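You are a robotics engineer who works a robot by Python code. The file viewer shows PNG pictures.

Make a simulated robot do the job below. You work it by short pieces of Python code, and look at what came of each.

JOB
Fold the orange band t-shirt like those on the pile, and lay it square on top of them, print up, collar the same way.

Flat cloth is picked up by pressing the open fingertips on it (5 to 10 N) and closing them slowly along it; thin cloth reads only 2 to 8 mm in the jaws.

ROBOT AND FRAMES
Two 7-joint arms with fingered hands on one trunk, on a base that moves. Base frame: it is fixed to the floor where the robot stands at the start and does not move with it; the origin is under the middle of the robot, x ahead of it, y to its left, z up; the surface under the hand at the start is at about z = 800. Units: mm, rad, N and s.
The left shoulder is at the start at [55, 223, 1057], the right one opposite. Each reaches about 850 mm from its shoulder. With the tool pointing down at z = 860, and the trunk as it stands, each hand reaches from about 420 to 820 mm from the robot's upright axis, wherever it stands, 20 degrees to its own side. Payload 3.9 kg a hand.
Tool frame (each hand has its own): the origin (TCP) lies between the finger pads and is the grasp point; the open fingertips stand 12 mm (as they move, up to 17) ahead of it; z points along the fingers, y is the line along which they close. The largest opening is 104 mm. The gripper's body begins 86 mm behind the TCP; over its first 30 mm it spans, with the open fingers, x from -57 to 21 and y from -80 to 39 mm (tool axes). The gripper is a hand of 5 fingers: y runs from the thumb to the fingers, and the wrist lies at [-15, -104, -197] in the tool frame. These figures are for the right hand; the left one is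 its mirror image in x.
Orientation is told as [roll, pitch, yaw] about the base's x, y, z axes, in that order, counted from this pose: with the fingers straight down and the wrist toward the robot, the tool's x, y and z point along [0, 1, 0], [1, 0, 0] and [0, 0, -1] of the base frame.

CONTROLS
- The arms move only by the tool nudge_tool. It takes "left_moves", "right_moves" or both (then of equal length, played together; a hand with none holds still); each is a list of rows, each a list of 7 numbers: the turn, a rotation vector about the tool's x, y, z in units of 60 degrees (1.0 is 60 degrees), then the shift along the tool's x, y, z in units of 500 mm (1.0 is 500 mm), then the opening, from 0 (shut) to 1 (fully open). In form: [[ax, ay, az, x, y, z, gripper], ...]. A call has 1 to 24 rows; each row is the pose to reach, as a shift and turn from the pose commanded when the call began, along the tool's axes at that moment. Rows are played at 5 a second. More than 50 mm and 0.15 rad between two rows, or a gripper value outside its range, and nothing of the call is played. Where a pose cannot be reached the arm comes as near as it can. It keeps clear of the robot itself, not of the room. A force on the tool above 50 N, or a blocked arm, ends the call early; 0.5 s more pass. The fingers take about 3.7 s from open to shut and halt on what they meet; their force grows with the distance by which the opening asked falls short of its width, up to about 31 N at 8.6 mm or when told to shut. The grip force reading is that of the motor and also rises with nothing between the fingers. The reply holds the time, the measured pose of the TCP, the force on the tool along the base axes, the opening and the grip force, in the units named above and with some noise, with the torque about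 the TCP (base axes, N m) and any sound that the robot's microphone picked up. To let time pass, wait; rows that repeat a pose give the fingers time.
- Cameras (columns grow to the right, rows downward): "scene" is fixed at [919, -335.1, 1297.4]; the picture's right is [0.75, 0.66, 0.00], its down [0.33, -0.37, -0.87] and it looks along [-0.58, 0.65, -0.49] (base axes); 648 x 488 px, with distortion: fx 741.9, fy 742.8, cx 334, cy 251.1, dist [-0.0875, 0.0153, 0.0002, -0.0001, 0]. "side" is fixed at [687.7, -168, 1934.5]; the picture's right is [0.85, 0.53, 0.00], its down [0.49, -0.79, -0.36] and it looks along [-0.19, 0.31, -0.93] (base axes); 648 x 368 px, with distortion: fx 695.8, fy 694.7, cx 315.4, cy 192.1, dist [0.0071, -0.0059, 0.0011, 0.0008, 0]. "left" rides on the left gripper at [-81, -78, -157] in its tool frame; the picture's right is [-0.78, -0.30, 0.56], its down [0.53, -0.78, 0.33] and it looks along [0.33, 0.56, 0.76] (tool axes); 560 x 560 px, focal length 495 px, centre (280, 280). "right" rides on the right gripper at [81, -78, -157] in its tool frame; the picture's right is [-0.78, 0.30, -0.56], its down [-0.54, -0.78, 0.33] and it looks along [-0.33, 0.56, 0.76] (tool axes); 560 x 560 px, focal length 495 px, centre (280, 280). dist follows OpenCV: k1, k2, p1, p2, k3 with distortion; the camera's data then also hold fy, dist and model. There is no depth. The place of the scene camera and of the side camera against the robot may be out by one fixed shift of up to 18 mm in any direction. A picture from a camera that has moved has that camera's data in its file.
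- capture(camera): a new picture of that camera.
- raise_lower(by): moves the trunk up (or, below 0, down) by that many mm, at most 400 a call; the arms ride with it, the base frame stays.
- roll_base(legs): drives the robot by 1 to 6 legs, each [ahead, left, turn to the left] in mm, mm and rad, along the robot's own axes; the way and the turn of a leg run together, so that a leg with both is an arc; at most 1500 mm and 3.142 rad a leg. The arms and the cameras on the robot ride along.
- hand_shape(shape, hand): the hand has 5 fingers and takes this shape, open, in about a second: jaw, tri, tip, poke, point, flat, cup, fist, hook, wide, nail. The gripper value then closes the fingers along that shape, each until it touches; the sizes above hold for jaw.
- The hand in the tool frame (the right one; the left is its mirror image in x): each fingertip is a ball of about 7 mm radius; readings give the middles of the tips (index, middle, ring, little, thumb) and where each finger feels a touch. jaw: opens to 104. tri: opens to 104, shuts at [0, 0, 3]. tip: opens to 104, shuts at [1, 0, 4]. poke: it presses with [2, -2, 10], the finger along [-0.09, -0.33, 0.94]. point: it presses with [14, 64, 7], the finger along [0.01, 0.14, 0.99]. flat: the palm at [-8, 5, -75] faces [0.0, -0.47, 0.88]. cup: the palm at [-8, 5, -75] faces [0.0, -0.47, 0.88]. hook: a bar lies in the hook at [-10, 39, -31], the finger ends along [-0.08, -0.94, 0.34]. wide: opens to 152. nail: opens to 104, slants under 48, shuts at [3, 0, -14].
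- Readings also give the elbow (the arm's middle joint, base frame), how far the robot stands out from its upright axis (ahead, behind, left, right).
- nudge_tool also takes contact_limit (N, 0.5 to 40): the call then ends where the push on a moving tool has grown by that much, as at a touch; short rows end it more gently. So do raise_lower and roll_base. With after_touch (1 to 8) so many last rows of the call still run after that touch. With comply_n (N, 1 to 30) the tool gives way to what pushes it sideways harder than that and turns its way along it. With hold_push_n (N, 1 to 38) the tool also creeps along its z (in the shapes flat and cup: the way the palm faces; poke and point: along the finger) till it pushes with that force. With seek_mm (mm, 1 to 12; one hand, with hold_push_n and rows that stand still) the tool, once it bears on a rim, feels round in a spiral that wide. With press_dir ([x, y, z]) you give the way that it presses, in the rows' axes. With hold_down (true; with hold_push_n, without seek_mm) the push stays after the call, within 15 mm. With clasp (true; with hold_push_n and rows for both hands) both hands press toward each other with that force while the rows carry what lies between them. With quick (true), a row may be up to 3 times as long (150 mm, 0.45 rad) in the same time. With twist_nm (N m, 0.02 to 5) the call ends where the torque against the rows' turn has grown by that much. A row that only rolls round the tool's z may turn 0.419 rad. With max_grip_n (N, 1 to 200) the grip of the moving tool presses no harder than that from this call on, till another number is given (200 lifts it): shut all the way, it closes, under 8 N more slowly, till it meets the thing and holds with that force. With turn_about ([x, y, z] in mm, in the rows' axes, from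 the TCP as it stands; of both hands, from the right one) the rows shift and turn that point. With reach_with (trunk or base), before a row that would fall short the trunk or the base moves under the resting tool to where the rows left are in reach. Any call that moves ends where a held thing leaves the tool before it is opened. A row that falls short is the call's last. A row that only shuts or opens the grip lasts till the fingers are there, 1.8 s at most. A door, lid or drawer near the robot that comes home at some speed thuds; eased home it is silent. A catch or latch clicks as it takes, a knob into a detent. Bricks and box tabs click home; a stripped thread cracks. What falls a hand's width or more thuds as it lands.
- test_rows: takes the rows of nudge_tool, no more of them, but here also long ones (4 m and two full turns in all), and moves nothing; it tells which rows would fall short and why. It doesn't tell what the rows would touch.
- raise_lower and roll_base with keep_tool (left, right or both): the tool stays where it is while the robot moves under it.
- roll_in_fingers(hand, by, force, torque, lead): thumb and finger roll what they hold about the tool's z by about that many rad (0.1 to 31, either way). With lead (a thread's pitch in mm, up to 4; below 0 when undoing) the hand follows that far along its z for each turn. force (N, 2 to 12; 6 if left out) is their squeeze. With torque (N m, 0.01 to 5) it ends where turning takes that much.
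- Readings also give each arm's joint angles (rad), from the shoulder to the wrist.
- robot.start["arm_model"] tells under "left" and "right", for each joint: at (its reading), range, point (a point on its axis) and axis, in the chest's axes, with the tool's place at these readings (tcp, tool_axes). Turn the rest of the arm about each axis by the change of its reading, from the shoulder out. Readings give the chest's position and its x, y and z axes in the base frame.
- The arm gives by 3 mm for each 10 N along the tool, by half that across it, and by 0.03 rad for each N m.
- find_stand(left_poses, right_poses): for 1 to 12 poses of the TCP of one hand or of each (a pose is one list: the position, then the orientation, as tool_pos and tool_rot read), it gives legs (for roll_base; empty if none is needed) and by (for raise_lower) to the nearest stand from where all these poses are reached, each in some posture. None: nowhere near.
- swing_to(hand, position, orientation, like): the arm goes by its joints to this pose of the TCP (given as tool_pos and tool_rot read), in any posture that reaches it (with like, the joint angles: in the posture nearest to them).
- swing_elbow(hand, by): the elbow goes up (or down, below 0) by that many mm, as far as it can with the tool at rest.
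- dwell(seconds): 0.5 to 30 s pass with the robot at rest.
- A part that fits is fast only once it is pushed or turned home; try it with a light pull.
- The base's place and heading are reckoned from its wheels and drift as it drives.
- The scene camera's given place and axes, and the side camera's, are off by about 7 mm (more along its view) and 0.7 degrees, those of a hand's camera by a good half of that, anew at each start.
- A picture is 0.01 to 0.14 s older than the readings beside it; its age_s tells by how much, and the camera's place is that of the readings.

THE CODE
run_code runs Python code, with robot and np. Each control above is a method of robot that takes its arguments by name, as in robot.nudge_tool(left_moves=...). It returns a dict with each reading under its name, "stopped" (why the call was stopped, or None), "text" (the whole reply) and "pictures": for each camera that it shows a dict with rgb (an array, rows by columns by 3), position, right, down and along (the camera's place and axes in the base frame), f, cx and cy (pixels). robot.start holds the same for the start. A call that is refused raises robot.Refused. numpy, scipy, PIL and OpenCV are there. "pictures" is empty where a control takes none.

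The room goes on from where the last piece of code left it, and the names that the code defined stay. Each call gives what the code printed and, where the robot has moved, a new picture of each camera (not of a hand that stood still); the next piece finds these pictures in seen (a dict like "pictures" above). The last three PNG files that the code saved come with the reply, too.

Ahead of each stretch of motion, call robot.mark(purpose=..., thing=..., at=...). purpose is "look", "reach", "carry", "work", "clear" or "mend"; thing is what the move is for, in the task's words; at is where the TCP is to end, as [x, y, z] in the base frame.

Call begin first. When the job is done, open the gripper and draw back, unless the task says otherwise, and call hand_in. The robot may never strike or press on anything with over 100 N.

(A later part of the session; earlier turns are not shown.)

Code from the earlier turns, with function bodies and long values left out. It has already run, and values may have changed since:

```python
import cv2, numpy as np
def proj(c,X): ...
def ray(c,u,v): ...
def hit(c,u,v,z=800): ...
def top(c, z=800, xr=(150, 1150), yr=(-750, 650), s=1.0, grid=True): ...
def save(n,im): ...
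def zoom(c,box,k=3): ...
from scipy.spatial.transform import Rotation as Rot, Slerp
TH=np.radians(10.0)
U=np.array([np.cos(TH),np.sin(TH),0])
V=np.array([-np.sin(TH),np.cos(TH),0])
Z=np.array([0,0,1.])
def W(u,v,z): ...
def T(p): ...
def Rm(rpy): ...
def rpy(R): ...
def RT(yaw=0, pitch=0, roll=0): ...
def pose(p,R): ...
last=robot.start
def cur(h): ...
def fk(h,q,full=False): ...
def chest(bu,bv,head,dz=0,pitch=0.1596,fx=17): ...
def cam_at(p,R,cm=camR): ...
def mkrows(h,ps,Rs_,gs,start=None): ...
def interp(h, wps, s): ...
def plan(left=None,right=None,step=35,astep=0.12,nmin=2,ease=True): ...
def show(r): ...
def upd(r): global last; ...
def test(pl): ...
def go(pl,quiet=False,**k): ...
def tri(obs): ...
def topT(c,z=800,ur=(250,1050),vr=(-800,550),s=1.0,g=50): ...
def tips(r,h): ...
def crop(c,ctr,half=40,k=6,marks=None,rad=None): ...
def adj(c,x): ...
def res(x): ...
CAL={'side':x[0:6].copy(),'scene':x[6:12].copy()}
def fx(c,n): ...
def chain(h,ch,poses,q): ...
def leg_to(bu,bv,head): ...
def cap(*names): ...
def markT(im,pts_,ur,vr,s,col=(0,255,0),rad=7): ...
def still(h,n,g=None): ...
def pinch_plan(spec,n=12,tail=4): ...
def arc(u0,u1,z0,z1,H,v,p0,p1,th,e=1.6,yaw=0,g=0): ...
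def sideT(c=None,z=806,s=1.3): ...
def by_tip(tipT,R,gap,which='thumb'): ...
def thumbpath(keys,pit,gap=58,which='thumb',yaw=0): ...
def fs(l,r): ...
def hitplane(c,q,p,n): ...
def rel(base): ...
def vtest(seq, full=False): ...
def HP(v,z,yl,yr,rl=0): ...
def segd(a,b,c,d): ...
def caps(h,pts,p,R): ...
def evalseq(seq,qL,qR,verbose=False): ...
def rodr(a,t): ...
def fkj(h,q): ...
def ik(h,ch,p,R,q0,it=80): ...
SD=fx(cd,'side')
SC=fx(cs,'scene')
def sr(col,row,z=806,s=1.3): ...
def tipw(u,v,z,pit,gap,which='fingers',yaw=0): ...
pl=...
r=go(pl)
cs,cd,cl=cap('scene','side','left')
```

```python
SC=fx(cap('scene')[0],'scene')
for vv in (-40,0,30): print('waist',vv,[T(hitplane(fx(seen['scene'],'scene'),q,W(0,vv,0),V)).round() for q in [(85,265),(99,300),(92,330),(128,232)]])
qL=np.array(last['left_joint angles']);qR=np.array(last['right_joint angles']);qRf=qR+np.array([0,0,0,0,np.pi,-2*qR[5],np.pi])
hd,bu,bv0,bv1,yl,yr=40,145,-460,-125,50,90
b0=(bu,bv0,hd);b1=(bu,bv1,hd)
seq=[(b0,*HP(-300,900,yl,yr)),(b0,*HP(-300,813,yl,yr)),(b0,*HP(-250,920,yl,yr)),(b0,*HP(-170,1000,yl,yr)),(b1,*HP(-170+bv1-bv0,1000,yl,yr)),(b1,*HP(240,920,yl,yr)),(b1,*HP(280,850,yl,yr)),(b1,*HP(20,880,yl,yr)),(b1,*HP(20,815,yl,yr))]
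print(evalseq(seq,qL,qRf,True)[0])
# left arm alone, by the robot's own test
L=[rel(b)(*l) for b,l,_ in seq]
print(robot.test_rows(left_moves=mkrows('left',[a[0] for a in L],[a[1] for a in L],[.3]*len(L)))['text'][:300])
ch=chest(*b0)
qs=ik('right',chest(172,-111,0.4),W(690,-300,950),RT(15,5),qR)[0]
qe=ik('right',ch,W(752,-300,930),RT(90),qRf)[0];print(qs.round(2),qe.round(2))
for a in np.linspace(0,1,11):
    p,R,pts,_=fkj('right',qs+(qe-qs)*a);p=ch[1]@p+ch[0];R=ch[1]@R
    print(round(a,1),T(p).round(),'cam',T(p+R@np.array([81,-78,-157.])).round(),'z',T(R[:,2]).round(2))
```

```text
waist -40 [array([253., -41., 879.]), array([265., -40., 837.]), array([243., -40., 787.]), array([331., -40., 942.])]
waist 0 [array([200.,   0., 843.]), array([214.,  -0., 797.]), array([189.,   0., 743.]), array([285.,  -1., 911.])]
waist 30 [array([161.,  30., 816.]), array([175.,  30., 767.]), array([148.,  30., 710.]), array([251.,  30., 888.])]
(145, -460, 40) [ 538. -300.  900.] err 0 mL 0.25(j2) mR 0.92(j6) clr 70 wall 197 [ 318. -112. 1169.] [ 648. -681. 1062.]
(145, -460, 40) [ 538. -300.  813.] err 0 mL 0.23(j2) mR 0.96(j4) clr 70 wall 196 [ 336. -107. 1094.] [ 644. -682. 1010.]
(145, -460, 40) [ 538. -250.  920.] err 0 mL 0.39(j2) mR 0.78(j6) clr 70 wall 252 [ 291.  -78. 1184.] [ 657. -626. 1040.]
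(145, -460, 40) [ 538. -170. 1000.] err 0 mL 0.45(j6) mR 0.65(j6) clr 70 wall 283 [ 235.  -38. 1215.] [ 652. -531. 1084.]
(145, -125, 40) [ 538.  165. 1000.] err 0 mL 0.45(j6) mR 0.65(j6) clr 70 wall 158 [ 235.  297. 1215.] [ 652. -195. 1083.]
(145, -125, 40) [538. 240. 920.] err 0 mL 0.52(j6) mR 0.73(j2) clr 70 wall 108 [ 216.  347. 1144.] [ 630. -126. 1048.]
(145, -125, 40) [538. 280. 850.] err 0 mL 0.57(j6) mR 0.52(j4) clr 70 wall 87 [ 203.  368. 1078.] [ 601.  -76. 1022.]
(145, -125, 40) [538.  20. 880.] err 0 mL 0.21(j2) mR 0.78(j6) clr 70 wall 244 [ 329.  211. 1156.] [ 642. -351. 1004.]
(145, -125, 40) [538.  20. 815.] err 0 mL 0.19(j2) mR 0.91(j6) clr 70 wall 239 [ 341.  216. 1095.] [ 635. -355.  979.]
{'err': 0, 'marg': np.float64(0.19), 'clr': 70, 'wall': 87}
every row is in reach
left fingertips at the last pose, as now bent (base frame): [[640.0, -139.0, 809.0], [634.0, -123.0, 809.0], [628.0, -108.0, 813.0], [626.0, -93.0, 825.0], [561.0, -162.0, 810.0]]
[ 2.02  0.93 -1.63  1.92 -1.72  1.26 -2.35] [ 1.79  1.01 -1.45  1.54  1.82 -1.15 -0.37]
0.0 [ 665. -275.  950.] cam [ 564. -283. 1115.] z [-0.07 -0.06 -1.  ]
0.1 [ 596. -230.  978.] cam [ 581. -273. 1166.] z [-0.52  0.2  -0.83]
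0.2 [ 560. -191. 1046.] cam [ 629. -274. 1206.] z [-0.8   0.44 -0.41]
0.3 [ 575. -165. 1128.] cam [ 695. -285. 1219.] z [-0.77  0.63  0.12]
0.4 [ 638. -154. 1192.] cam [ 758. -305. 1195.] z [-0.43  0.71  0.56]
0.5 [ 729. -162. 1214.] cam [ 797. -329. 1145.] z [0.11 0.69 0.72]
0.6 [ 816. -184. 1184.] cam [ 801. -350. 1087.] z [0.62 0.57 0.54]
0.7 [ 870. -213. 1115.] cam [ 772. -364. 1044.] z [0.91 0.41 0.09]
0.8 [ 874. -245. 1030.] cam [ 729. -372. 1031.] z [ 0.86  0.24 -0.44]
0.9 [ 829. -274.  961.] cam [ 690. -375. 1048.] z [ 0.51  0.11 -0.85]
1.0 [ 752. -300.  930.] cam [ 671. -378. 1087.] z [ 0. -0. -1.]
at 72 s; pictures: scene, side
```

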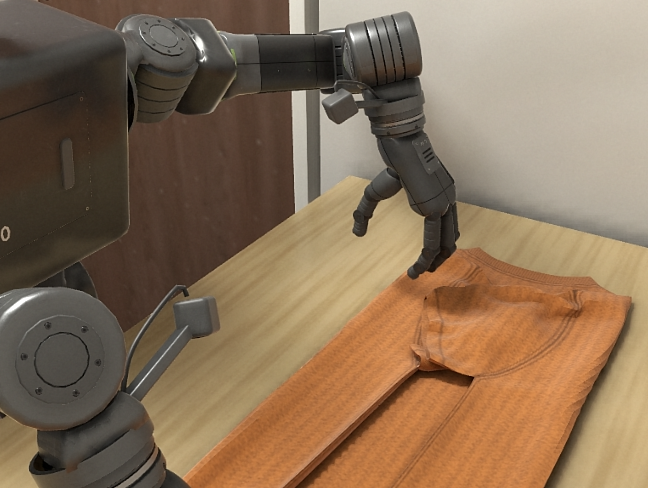

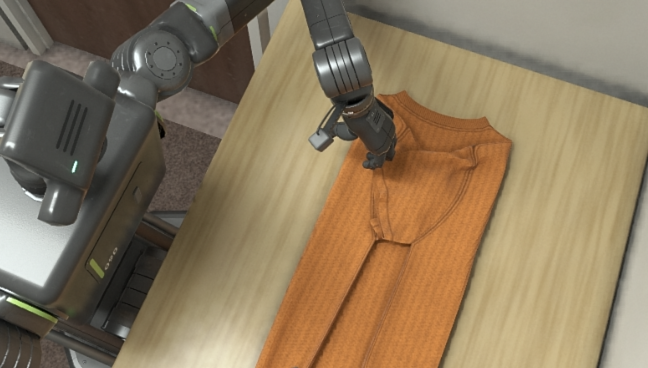

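```python
for hd,bu,bv0,bv1,yl,yr in [(45,145,-500,-140,50,75),(45,145,-500,-140,50,70),(50,145,-520,-150,50,80),(50,145,-520,-150,50,75),(40,145,-480,-130,45,68),(45,145,-550,-160,50,78)]:
    b0=(bu,bv0,hd);b1=(bu,bv1,hd)
    seq=[(b0,*HP(-300,900,yl,yr-15)),(b0,*HP(-300,860,yl,yr)),(b0,*HP(-300,813,yl,yr)),(b0,*HP(-250,920,yl,yr)),(b0,*HP(-180,1000,yl,yr)),(b1,*HP(-180+bv1-bv0,1000,yl,yr)),(b1,*HP(240,920,yl,yr)),(b1,*HP(280,850,yl,yr)),(b1,*HP(20,880,yl,yr)),(b1,*HP(20,815,yl,yr))]
    print(hd,bu,bv0,bv1,yl,yr,vtest(seq)[:170],evalseq(seq,qL,qR)[0])
```

```text
45 145 -500 -140 50 75 right hand would fall short: row 3, 4, 5, 6, 7, 8, 9, 10 (row 3: joint 7 at its end (1 is at the shoulder); short by 47.0 mm and 0.017 rad; another posture of the arm rea {'err': 310, 'marg': np.float64(0.04), 'clr': 63, 'wall': 113}
45 145 -500 -140 50 70 every row is in reach {'err': 50, 'marg': np.float64(0.04), 'clr': 63, 'wall': 113}
50 145 -520 -150 50 80 right hand would fall short: row 2, 3, 4, 5, 6, 7, 8, 9, 10 (row 2: joint 7 at its end (1 is at the shoulder); short by 10.0 mm and 0.087 rad; another posture of the arm  {'err': 625, 'marg': np.float64(0.04), 'clr': 63, 'wall': 119}
50 145 -520 -150 50 75 right hand would fall short: row 5, 6, 7, 8, 9, 10 (row 5: joint 7 at its end (1 is at the shoulder); short by 44.0 mm and 0.0 rad; another posture of the arm reaches the {'err': 153, 'marg': np.float64(0.04), 'clr': 63, 'wall': 137}
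40 145 -480 -130 45 68 right hand would fall short: row 8 (row 8: joint 7 at its end (1 is at the shoulder); short by 14.0 mm and 0.0 rad; another posture of the arm reaches the last pose; with {'err': 65, 'marg': np.float64(0.04), 'clr': 62, 'wall': 86}
45 145 -550 -160 50 78 right hand would fall short: row 2, 3, 4, 5, 6, 7, 8, 9, 10 (row 2: joint 7 at its end (1 is at the shoulder); short by 9.0 mm and 0.052 rad; another posture of the arm r {'err': 297, 'marg': np.float64(0.04), 'clr': 63, 'wall': 128}
at 72 s; pictures: scene, side
```

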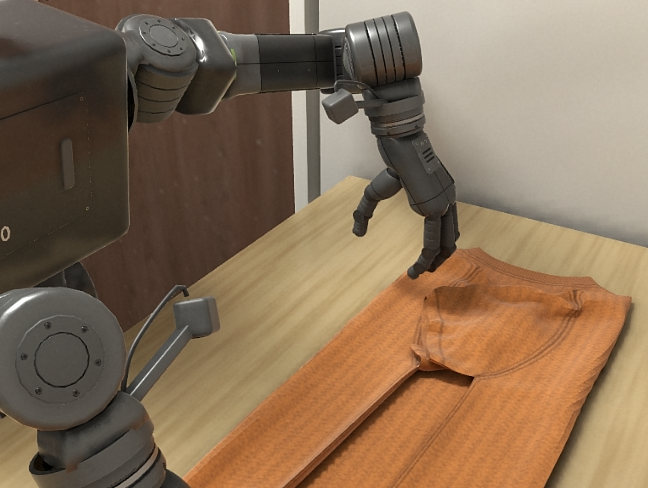

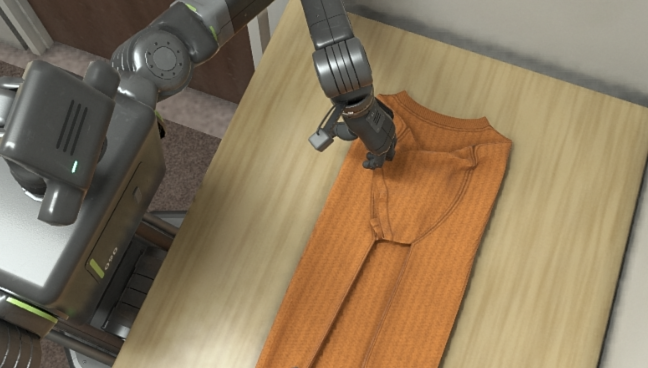

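```python
robot.mark(purpose='reach',thing='orange band t-shirt, both hem corners',at=[float(a) for a in W(752,-298,815)])
pl=plan(left=[(W(600,120,950),RT(8,5),32/104)],right=[(W(680,-290,990),RT(10,0),32/104)],step=32)
test(pl);r=go(pl,quiet=True)
cr,=cap('right');HEM0=cr
save('z1.png',topT(cr,806,(450,950),(-720,-120),2))
lg=leg_to(145,-460,40);print(lg)
r=upd(robot.roll_base(legs=[lg]));show(r);print(T([*r['robot x, y, heading'][:2],0]),r['stands out'])
```

```text
6 rows: every row is in reach
left fingertips at the last pose, as now bent (base frame): [[609.0, 228.0, 942.0], [604.0, 245.0, 942.0], [599.0, 261.0, 947.0], [599.0, 275.0, 958.0], [531.0, 209.0, 950.0]]
right fingertips at the last pose, as now bent (base frame): [[742.0, -154.0, 986.0], [748.0, -170.0, 986.0], [755.0, -184.0, 990.0], [762.0, -199.0, 1002.0], [694.0, -178.0, 987.0]]
[-148.45440062502644, -324.4111798554654, 0.6906646259971647]
t 76.6 stopped None
left uvz [311.3  -2.5 949.5] rot [ 1.1  5.1 60. ] F [0.1, -0.1, 0.1] gap 32.8 ff 0.2 elbow [-1.000e+00  6.800e+01  1.038e+03] q [1.569, 1.007, -1.004, 2.278, 1.22, -1.833, 1.23]
right uvz [ 646.3 -253.3  990. ] rot [ 0.4  0.1 61.7] F [0.3, 0.1, 0.3] gap 31.9 ff 0.1 elbow [ 642. -644. 1172.] q [2.304, 0.904, -1.848, 2.0, -1.698, 1.199, -2.159]
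base [223.8, -426.6, 0.911] chest [235.9, -413.8, 1064.8] [-181.0, 210.0]
[ 146.32166253 -458.9814496     0.        ] [570.0, 420.0, 560.0, 540.0]
at 77 s; pictures: scene, right, left, side, z1.png
```

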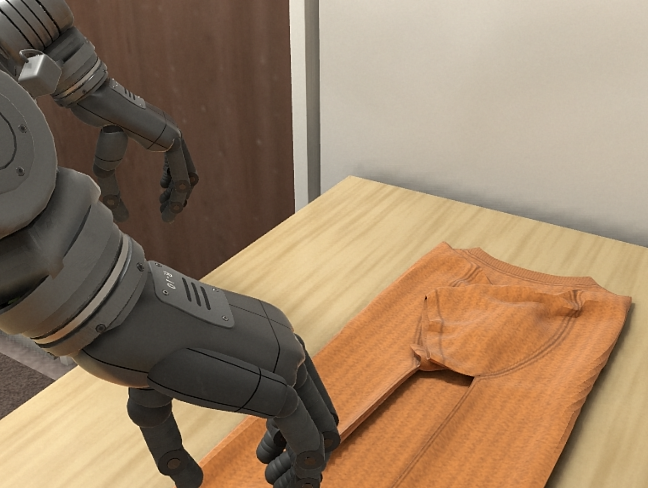

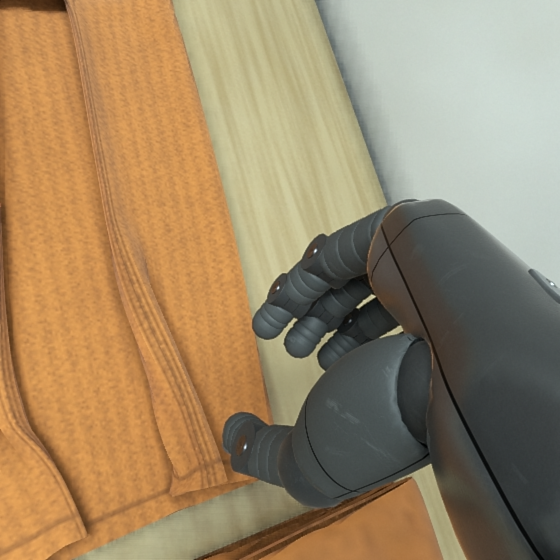

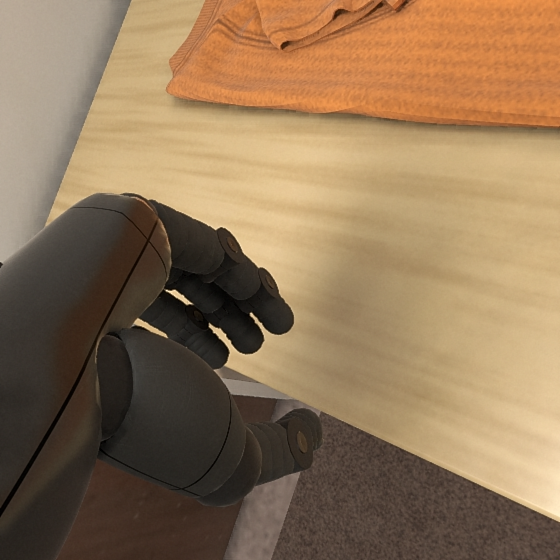

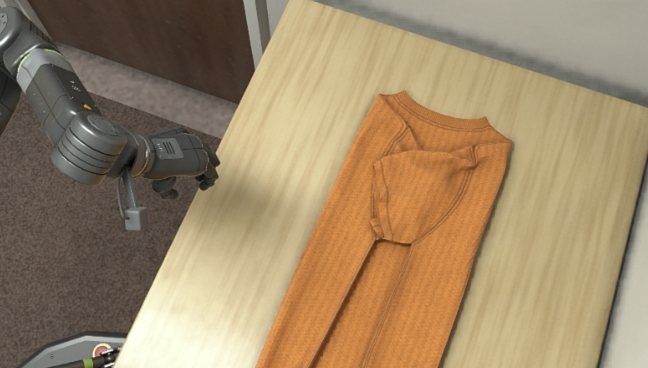

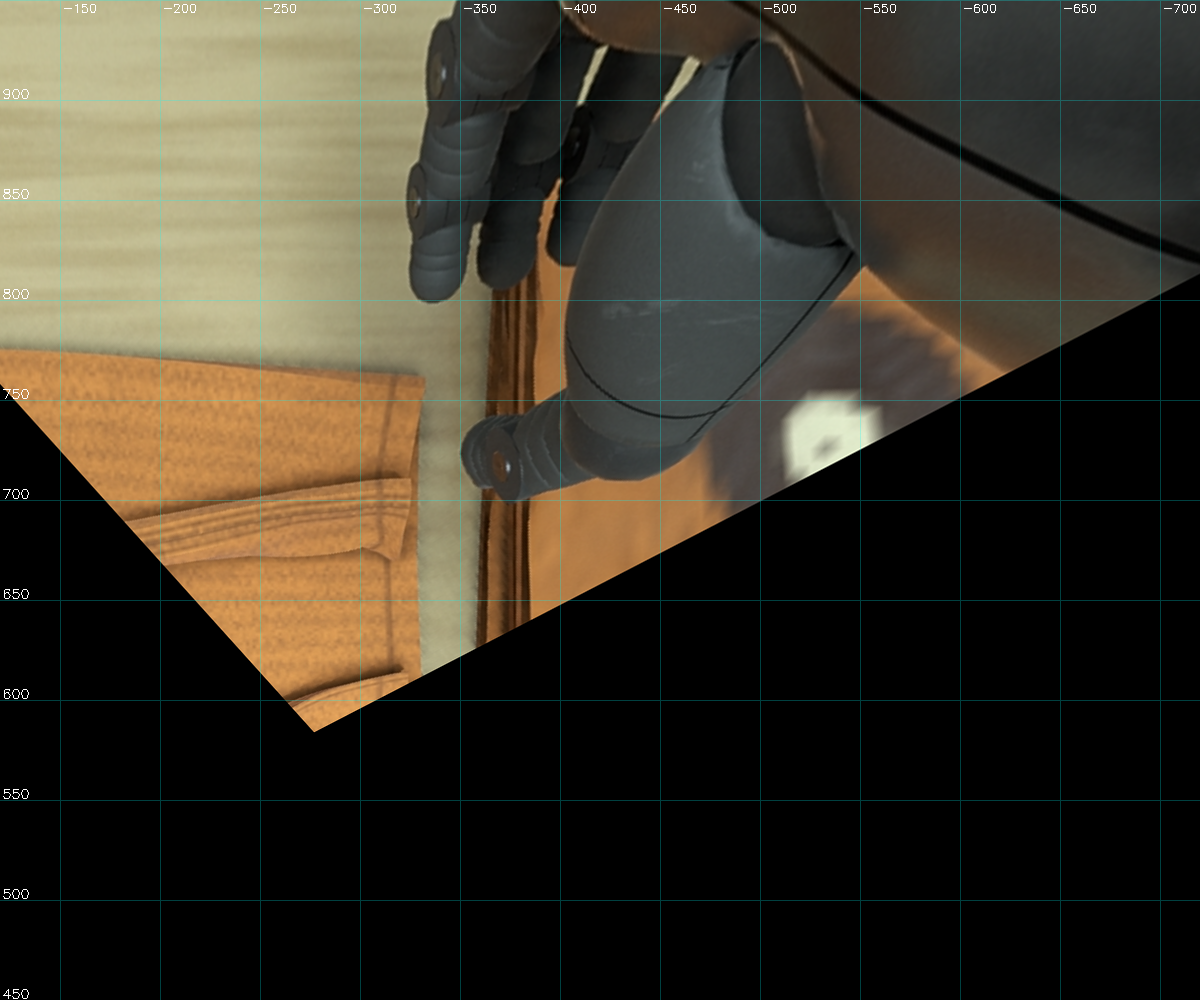

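```python
cr,=cap('right');save('z1.png',topT(cr,806,(480,850),(-420,50),2.4))
ch=chest(146.3,-459,42.2)
tp=W(738,-300,930);tR=RT(88)
qe=ik('right',ch,tp,tR,qRf)[0];print(qe.round(2))
try:
    r=upd(robot.swing_to(hand='right',position=[float(a) for a in tp],orientation=[float(a) for a in rpy(tR)],like=[float(a) for a in qe]));show(r)
except robot.Refused as e: print('refused',e)
```

```text
[ 1.82  1.1  -1.47  1.66  1.78 -1.12 -0.26]
t 81.4 stopped None
left uvz [311.5  -2.6 949.4] rot [ 1.1  5.1 60. ] F [0.2, -0.3, 0.0] gap 32.8 ff 0.0 elbow [-1.000e+00  6.700e+01  1.038e+03] q [1.569, 1.007, -1.004, 2.278, 1.22, -1.833, 1.232]
right uvz [ 738.9 -300.3  929.5] rot [ 0.2  0.  98.1] F [0.2, 0.4, 0.2] gap 31.9 ff 0.0 elbow [ 652. -687. 1069.] q [1.778, 1.103, -1.422, 1.662, 1.77, -1.133, -0.257]
base [223.9, -426.8, 0.911] chest [236.2, -414.0, 1064.7] [-181.0, 210.0]
at 81 s; pictures: scene, right, side, z1.png
```

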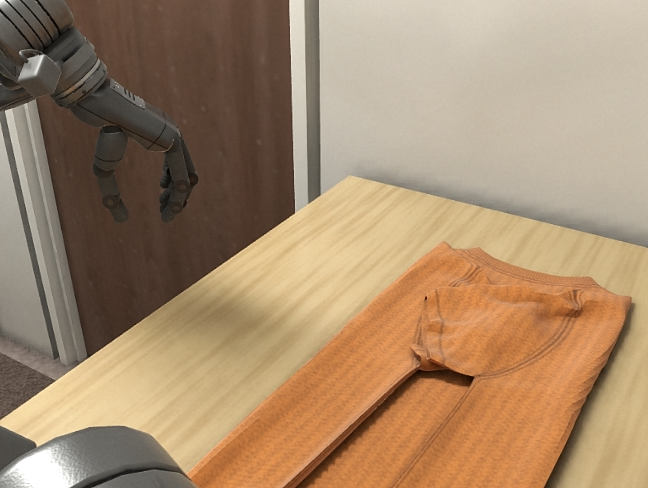

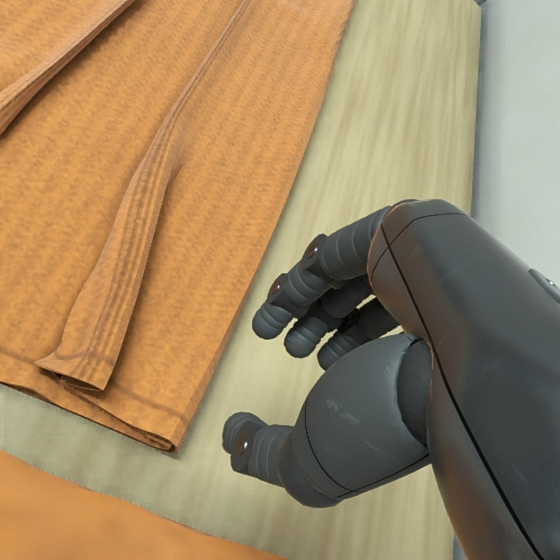

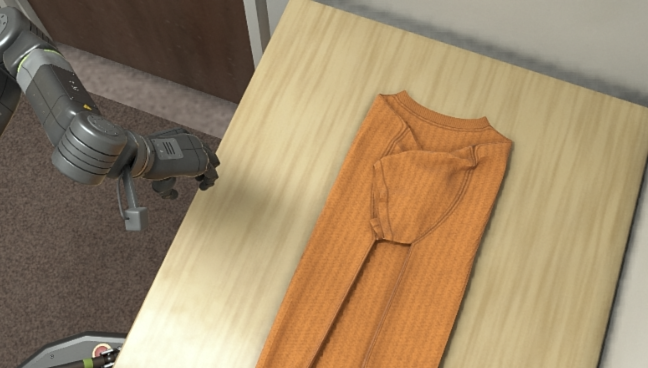

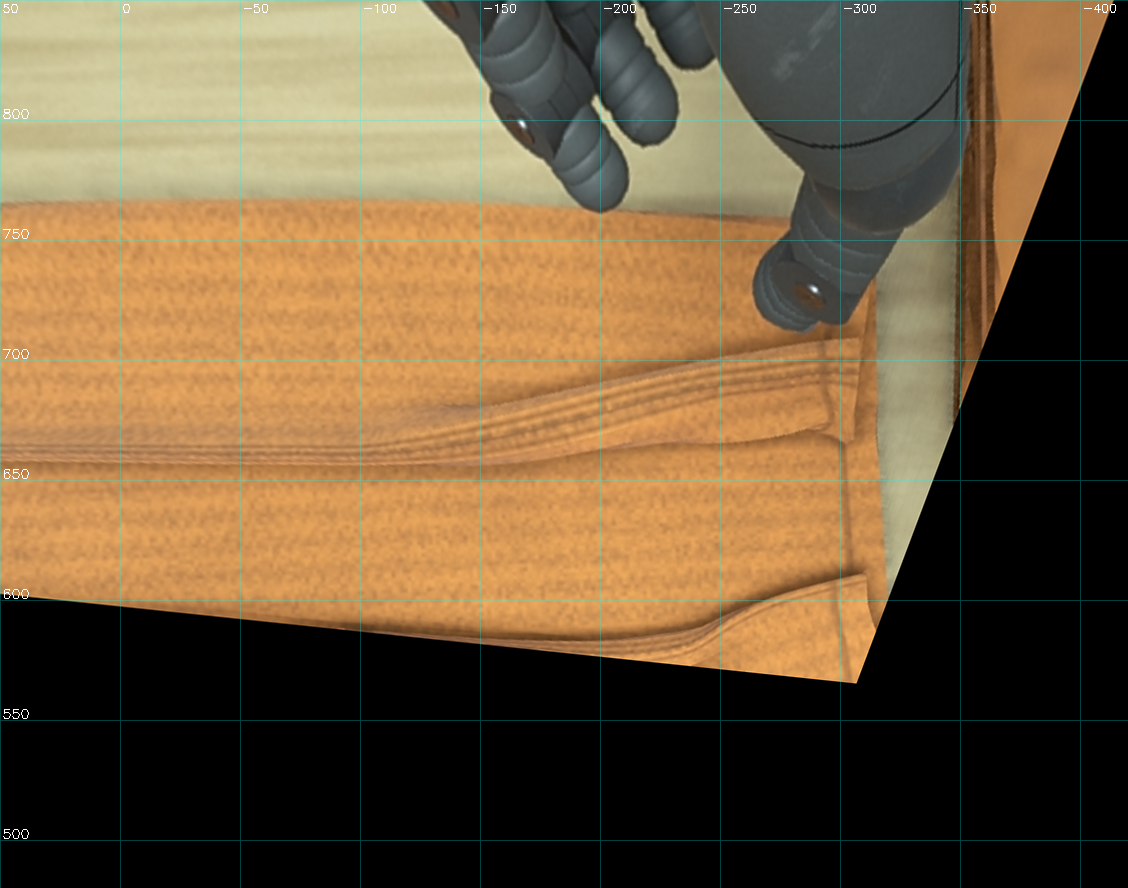

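```python
cs,cd,cl,cr=cap('scene','side','left','right')
save('z1.png',np.hstack([topT(cl,801,(230,700),(-250,500),1.2),topT(cr,801,(560,1030),(-400,50),1.2)]))
t_=tips(last,'left')
ims=[crop(fx(c,n),proj(fx(c,n),t_)[0].mean(0),60,5,t_) for c,n in ((cs,'scene'),(cd,'side'))]
save('z2.png',np.hstack(ims))
save('z3.png',topT(fx(cd,'side'),801,(230,1030),(-250,500),1.2))
```

```text
at 81 s; pictures: z1.png, z2.png, z3.png
```

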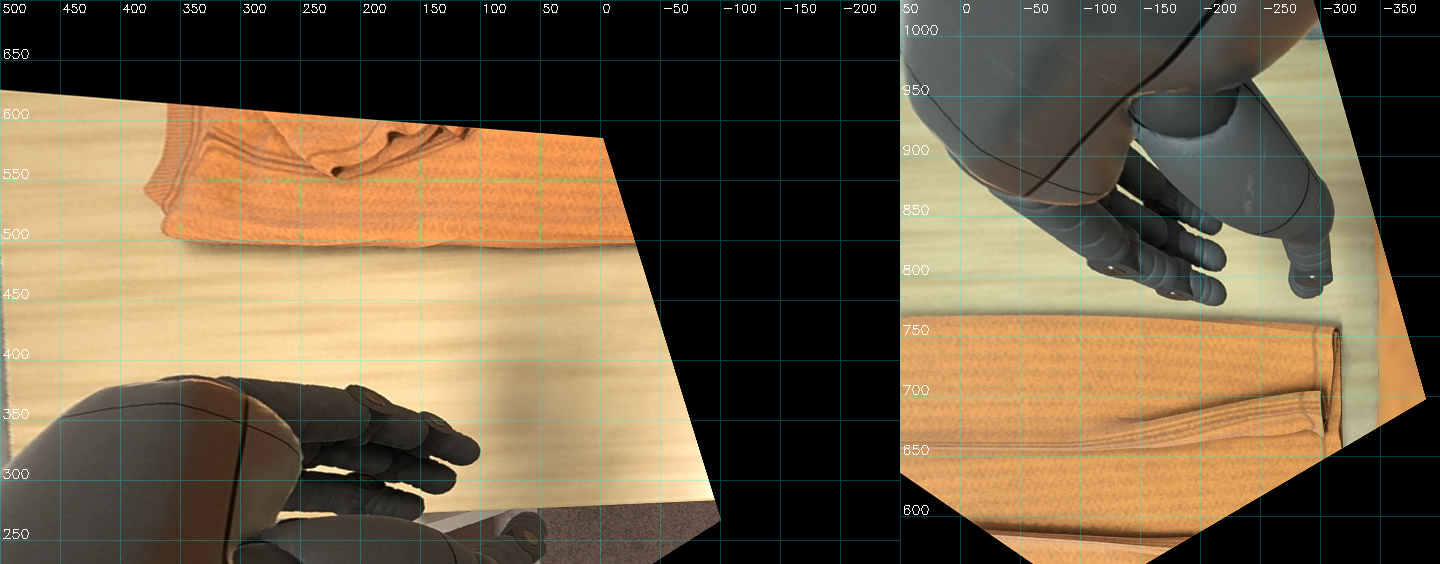

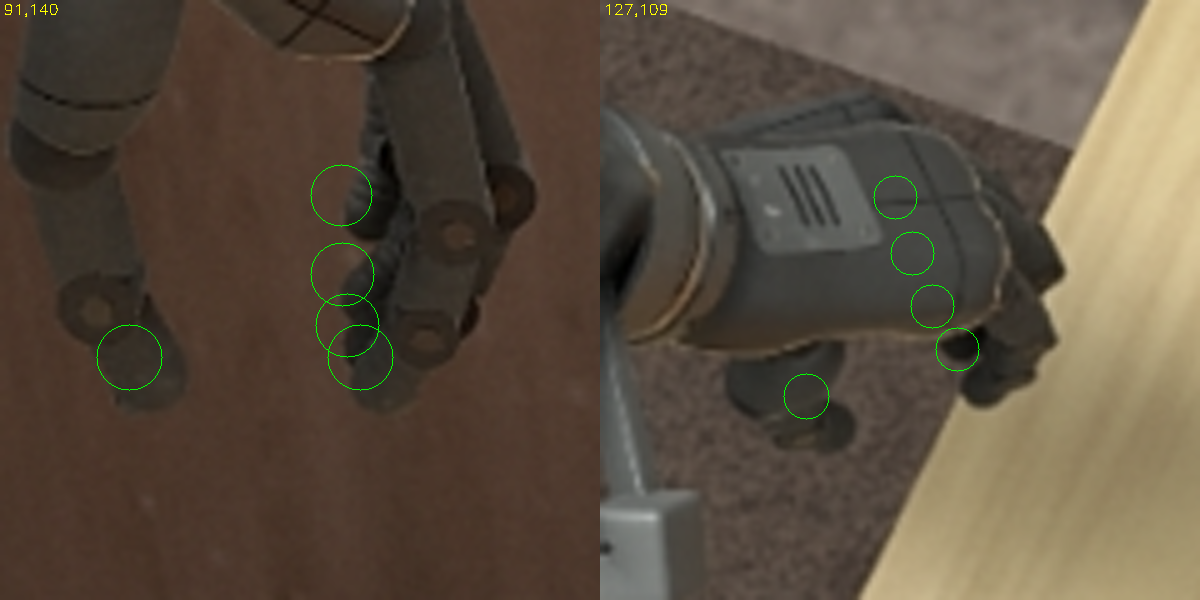

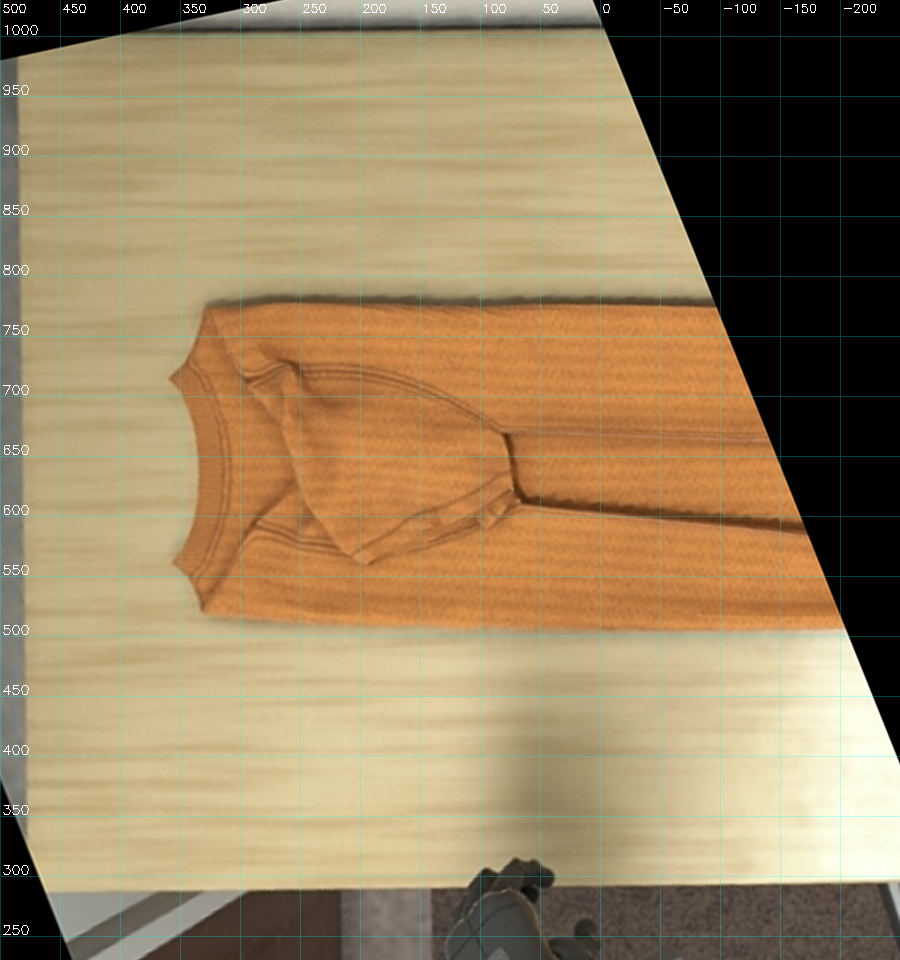

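```python
th_,_=tri([(fx(cs,'scene'),(121.1,215.1)),(fx(cd,'side'),(172.5,193.5))]);ix_,_=tri([(fx(cs,'scene'),(167.5,215.1)),(fx(cd,'side'),(203.5,185.3))])
print(th_,T(t_[4]),ix_,T(t_[0]))
U0,V0,TH0=U.copy(),V.copy(),TH
O=np.zeros(3);DR=np.eye(3)
def W(u,v,z): return O+u*U+v*V+z*Z
def T(p): p=np.asarray(p,float)-O; return np.array([p@U,p@V,p[2]])
def reframe(true,odom):
    # true: table coords of features; odom: the coords that the present frame gives them
    global O,U,V,TH,DR
    A=np.array(true,float);B=np.array([W(a,b,0)[:2] for a,b in odom]);a=A-A.mean(0);b=B-B.mean(0)
    TH=np.arctan2((a[:,0]*b[:,1]-a[:,1]*b[:,0]).sum(),(a*b).sum())
    U=np.array([np.cos(TH),np.sin(TH),0]);V=np.array([-np.sin(TH),np.cos(TH),0])
    O=np.r_[B.mean(0),0]-A.mean(0)[0]*U-A.mean(0)[1]*V;DR=Rot.from_euler('z',TH-TH0).as_matrix()
    print('TH',np.degrees(TH).round(2),'O',O.round(1),'res',[(T([*p,0])[:2]-q).round().tolist() for p,q in zip(B,A)])
def fx(c,n):
    c=adj(c,CAL[n]);return {**c,'position':O+DR@c['position'],'right':DR@c['right'],'down':DR@c['down'],'along':DR@c['along']}
reframe([(562,357),th_[:2],ix_[:2],(762,-329),(711,-324),(614,-321)],[(542,378),T(t_[4])[:2],T(t_[0])[:2],(755,-316),(708,-307),(610,-310)])
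def topT(c,z=800,ur=(250,1050),vr=(-800,550),s=1.0,g=50):
    us=np.arange(ur[1],ur[0],-1/s); vs=np.arange(vr[1],vr[0],-1/s)
    A,B=np.meshgrid(us,vs,indexing='ij')
    X=O+A[...,None]*U+B[...,None]*V+z*Z
    uv,zz=proj(c,X); uv[zz<=0]=-10
    im=cv2.remap(np.ascontiguousarray(c['rgb']),uv[...,0].astype(np.float32),uv[...,1].astype(np.float32),cv2.INTER_CUBIC)
    ov=im.copy()
    for x in range(int(np.ceil(ur[0]/g))*g,int(ur[1])+1,g):
        r=int((ur[1]-x)*s); cv2.line(ov,(0,r),(im.shape[1],r),(0,255,255),1)
        for I in (im,ov): cv2.putText(I,str(x),(2,r-2),0,0.45,(255,255,255),1)
    for y in range(int(np.ceil(vr[0]/g))*g,int(vr[1])+1,g):
        q=int((vr[1]-y)*s); cv2.line(ov,(q,0),(q,im.shape[0]),(0,255,255),1)
        for I in (im,ov): cv2.putText(I,str(y),(q+2,12),0,0.4,(255,255,255),1)
    return cv2.addWeighted(im,0.75,ov,0.25,0)
def leg_to(bu,bv,head):
    x,y,h=last['robot x, y, heading']; tgt=W(bu,bv,0)[:2]; dh=TH+np.radians(head)-h
    d=tgt-np.array([x,y]); a=-(h+dh/2); k=1 if abs(dh)<1e-6 else (dh/2)/np.sin(dh/2)
    return [float(k*(np.cos(a)*d[0]-np.sin(a)*d[1])),float(k*(np.sin(a)*d[0]+np.cos(a)*d[1])),float(dh)]
def base(): x,y,h=last['robot x, y, heading'];return (*T([x,y,0])[:2].round(1),round(np.degrees(h-TH),1))
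print(base())
pl=plan(left=[(W(470,-190,925),RT(50),36/104),(W(545,-298,850),RT(55),36/104)],right=[(W(742,-304,895),RT(88),36/104),(W(740,-298,850),RT(88),36/104)],step=35)
test(pl)
robot.mark(purpose='reach',thing='orange band t-shirt, both hem corners',at=[float(a) for a in W(545,-298,816)])
r=go(pl)
cl,cr=cap('left','right')
a=markT(topT(cl,809,(470,690),(-390,-170),3.2),tips(last,'left'),(470,690),(-390,-170),3.2)
b=markT(topT(cr,809,(600,820),(-390,-170),3.2),tips(last,'right'),(600,820),(-390,-170),3.2)
save('z1.png',np.hstack([a,b]))
```

```text
[307.5 -26.6 949.2] [296.14938194 -21.2748287  948.93826208] [344.    3.8 945.6] [330.34474886  11.40442667 943.63985201]
TH 11.25 O [-11.9  -1.7   0. ] res [[0.0, 8.0], [0.0, -2.0], [-1.0, -0.0], [-2.0, -4.0], [2.0, 1.0], [1.0, -3.0]]
(np.float64(148.3), np.float64(-463.0), np.float64(40.9))
14 rows: every row is in reach
left fingertips at the last pose, as now bent (base frame): [[595.0, -169.0, 846.0], [580.0, -162.0, 846.0], [565.0, -154.0, 850.0], [553.0, -147.0, 862.0], [571.0, -209.0, 847.0]]
right fingertips at the last pose, as now bent (base frame): [[762.0, -129.0, 846.0], [779.0, -125.0, 847.0], [794.0, -121.0, 851.0], [810.0, -117.0, 863.0], [775.0, -173.0, 848.0]]
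t 85.3 stopped None
left uvz [ 544.8 -298.   850. ] rot [ 0.1 -0.2 66.4] F [0.2, -0.5, 0.0] gap 36.0 ff 0.1 elbow [ 335. -109. 1090.] q [1.834, -0.175, -1.689, 1.721, 1.105, -1.77, 2.117]
right uvz [ 739.9 -297.2  850.6] rot [ 0.2  0.  99.2] F [0.4, 0.0, 0.2] gap 35.1 ff 0.0 elbow [ 652. -689. 1043.] q [1.63, 1.061, -1.471, 1.656, 1.693, -0.963, -0.278]
base [223.9, -426.8, 0.911] chest [236.9, -414.6, 1065.5] [-181.0, 210.0]
at 85 s; pictures: scene, right, left, side, z1.png
```

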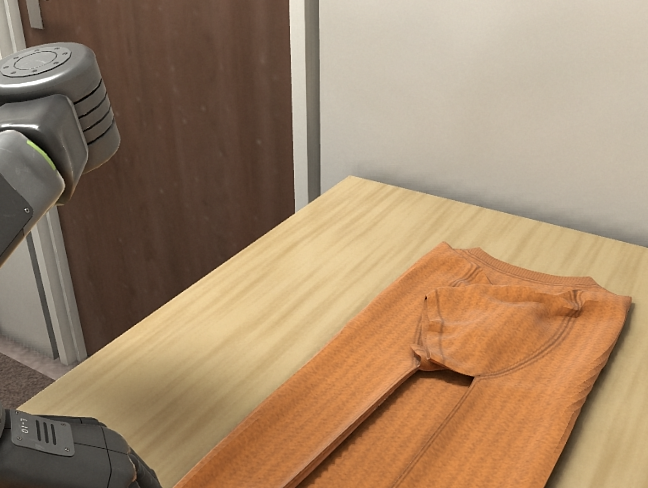

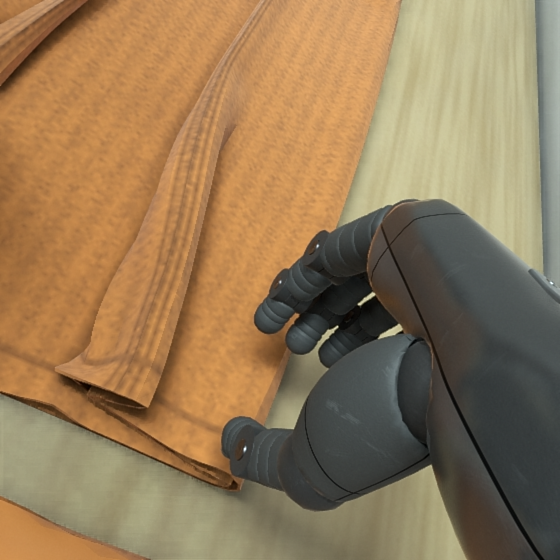

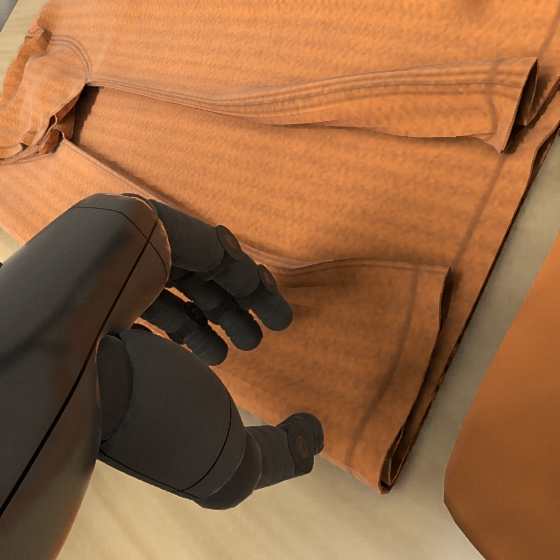

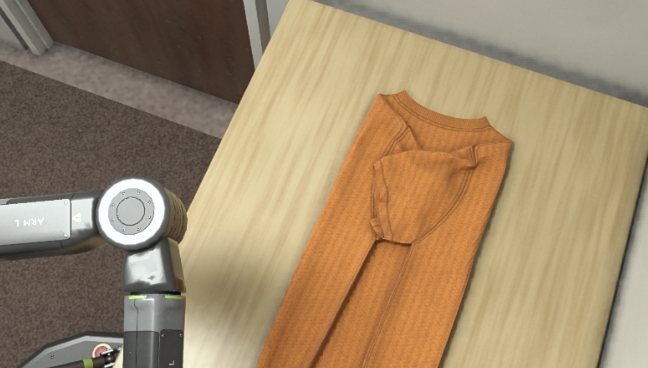

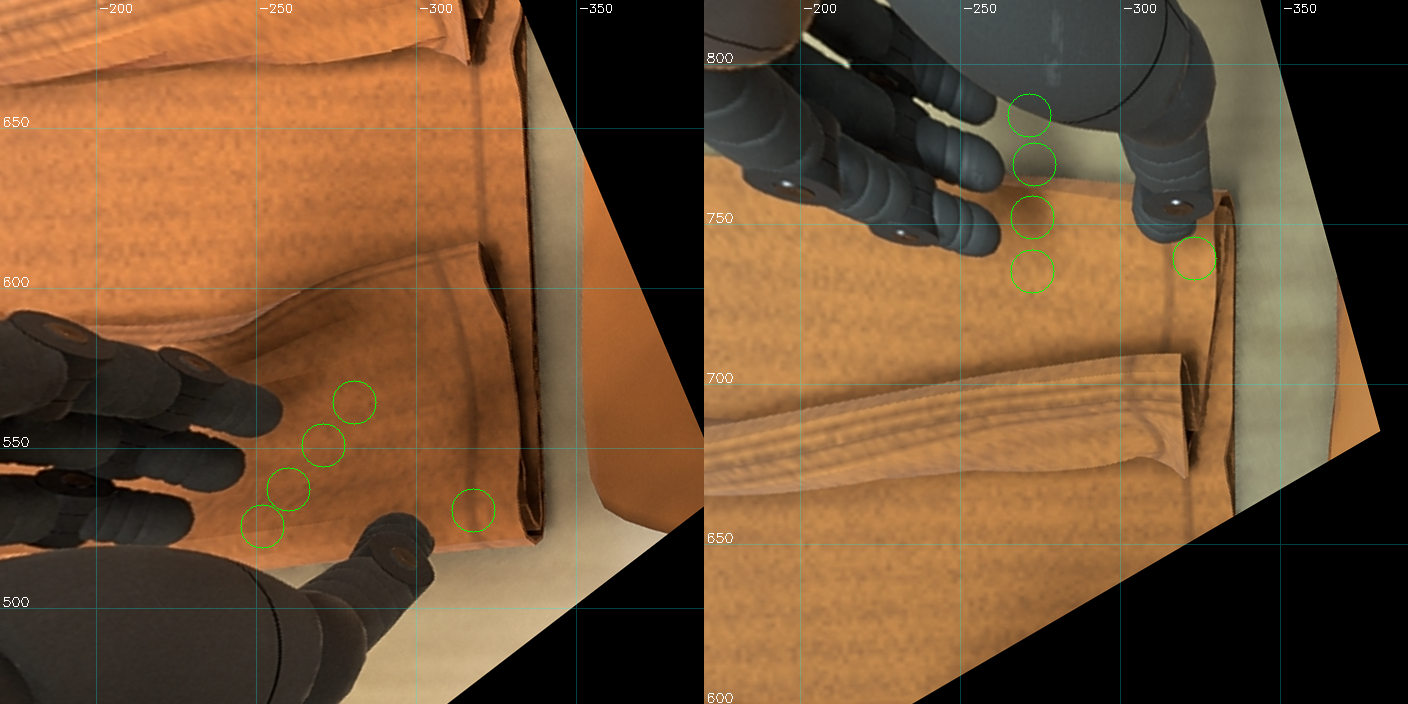

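```python
pl=plan(left=[(W(545,-303,827),RT(55),36/104)],right=[(W(738,-298,827),RT(88),36/104)],step=10)
r=go(pl,quiet=True)
r=go({h:still(h,8) for h in ('left','right')},hold_push_n=8)
def lever(r):
    out={}
    for h in ('left','right'):
        F=np.array(r[h+'_ft_force']);tq=np.array(r[h+'_torque']);R=cur(h)[1]
        rr=np.array([-tq[1],tq[0],0])*1000/max(F[2],0.5);out[h]=float(rr@R[:,1]);print(h,F,tq,'lever y',round(out[h],1),'x',round(float(rr@R[:,0]),1),r[h+'_fingertips'])
    return out
lev=lever(r)
```

```text
t 88.4 stopped None
left uvz [ 545.2 -302.9  815. ] rot [-0.1  0.  66.2] F [0.8, 0.6, 7.8] gap 36.5 ff 0.1 elbow [ 338. -110. 1051.] q [1.716, -0.183, -1.705, 1.703, 0.991, -1.785, 2.11]
right uvz [ 737.7 -298.2  815.9] rot [-0.5  0.  99.2] F [0.2, -0.2, 7.7] gap 36.2 ff 0.0 elbow [ 652. -690. 1031.] q [1.566, 1.061, -1.491, 1.663, 1.646, -0.887, -0.283]
base [223.9, -426.8, 0.911] chest [236.2, -415.0, 1065.3] [-181.0, 210.0]
left [0.8 0.6 7.8] [0.   0.04 0.01] lever y -2.1 x 4.7 [[-5.5, 24.8, 4.0], [10.6, 25.4, 4.2], [28.2, 26.6, 0.2], [42.3, 26.7, -11.7], [0.5, -24.6, 2.9]]
right [ 0.2 -0.2  7.7] [-0.07  0.03  0.06] lever y -8.4 x 5.3 [[5.1, 24.1, 3.7], [-11.1, 25.1, 4.2], [-27.7, 25.1, 0.1], [-42.9, 27.0, -11.4], [-0.2, -25.9, 2.2]]
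at 88 s; pictures: scene, right, left, side
```

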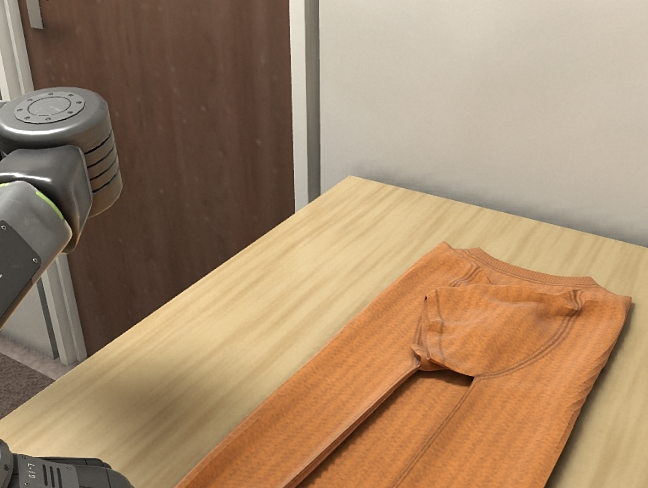

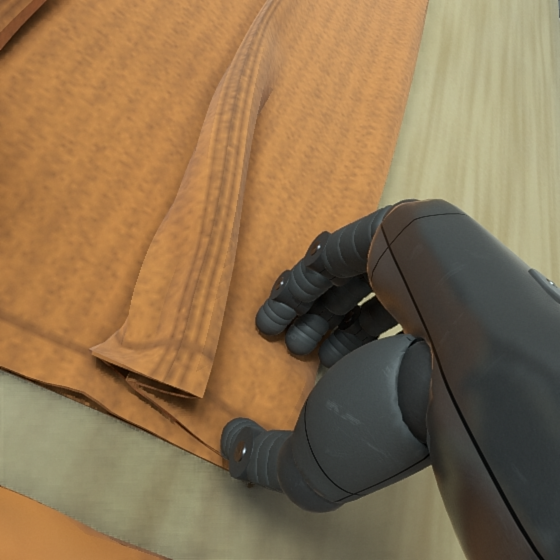

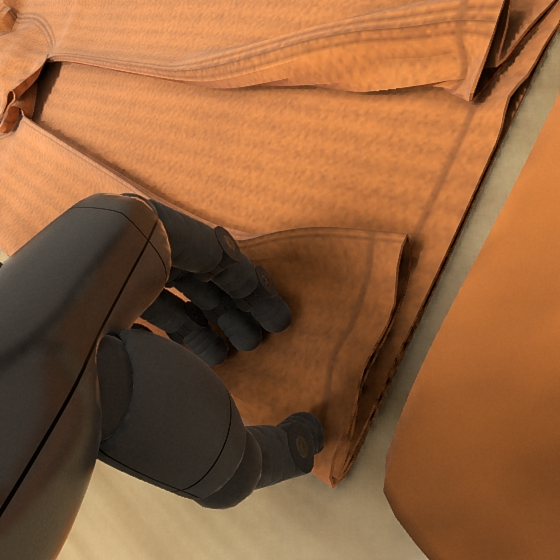

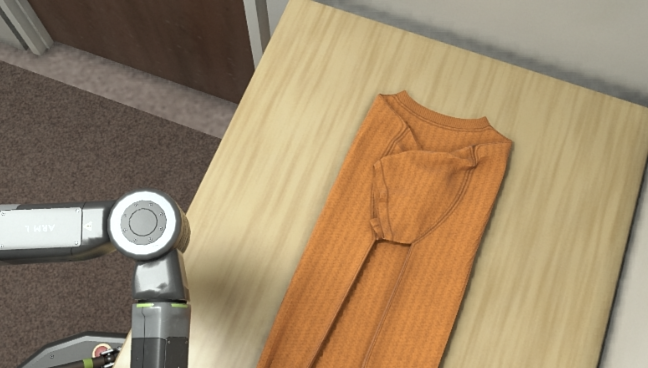

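```python
robot.mark(purpose='work',thing='orange band t-shirt, pinch the hem',at=[float(a) for a in W(553,-291,815)])
r=go(pinch_plan({'left':(14,36),'right':(14,36)},n=9,tail=6),hold_push_n=8,max_grip_n=12)
lev=lever(r)
cl,cr=cap('left','right')
save('z1.png',np.hstack([zoom(cl,(180,240,460,520),2.6),zoom(cr,(90,240,370,520),2.6)]))
```

```text
t 91.6 stopped None
left uvz [ 552.8 -292.1  813.1] rot [-0.1 -0.2 66.1] F [-1.3, -1.1, 7.8] gap 11.6 ff 12.5 elbow [ 335. -105. 1050.] q [1.712, -0.168, -1.71, 1.682, 0.976, -1.763, 2.079]
right uvz [ 738.  -284.2  814.6] rot [-0.6 -0.1 99.3] F [0.6, -0.2, 7.9] gap 12.2 ff 11.7 elbow [ 654. -677. 1029.] q [1.562, 1.021, -1.487, 1.635, 1.632, -0.885, -0.271]
base [223.9, -426.7, 0.911] chest [235.9, -415.2, 1065.3] [-181.0, 210.0]
left [-1.3 -1.1  7.8] [ 0.11 -0.04  0.01] lever y 15.0 x 1.0 [[-5.6, 9.9, 3.1], [11.0, 9.2, 2.3], [29.0, 7.4, -0.1], [43.0, 10.4, -12.0], [-1.0, -3.7, 0.1]]
right [ 0.6 -0.2  7.9] [-0.04 -0.02  0.02] lever y -5.4 x -1.7 [[5.7, 11.3, 3.2], [-10.2, 11.1, 2.8], [-28.0, 8.4, 2.0], [-41.9, 10.2, -12.2], [1.5, -7.1, 1.5]]
at 92 s; pictures: scene, right, left, side, z1.png
```

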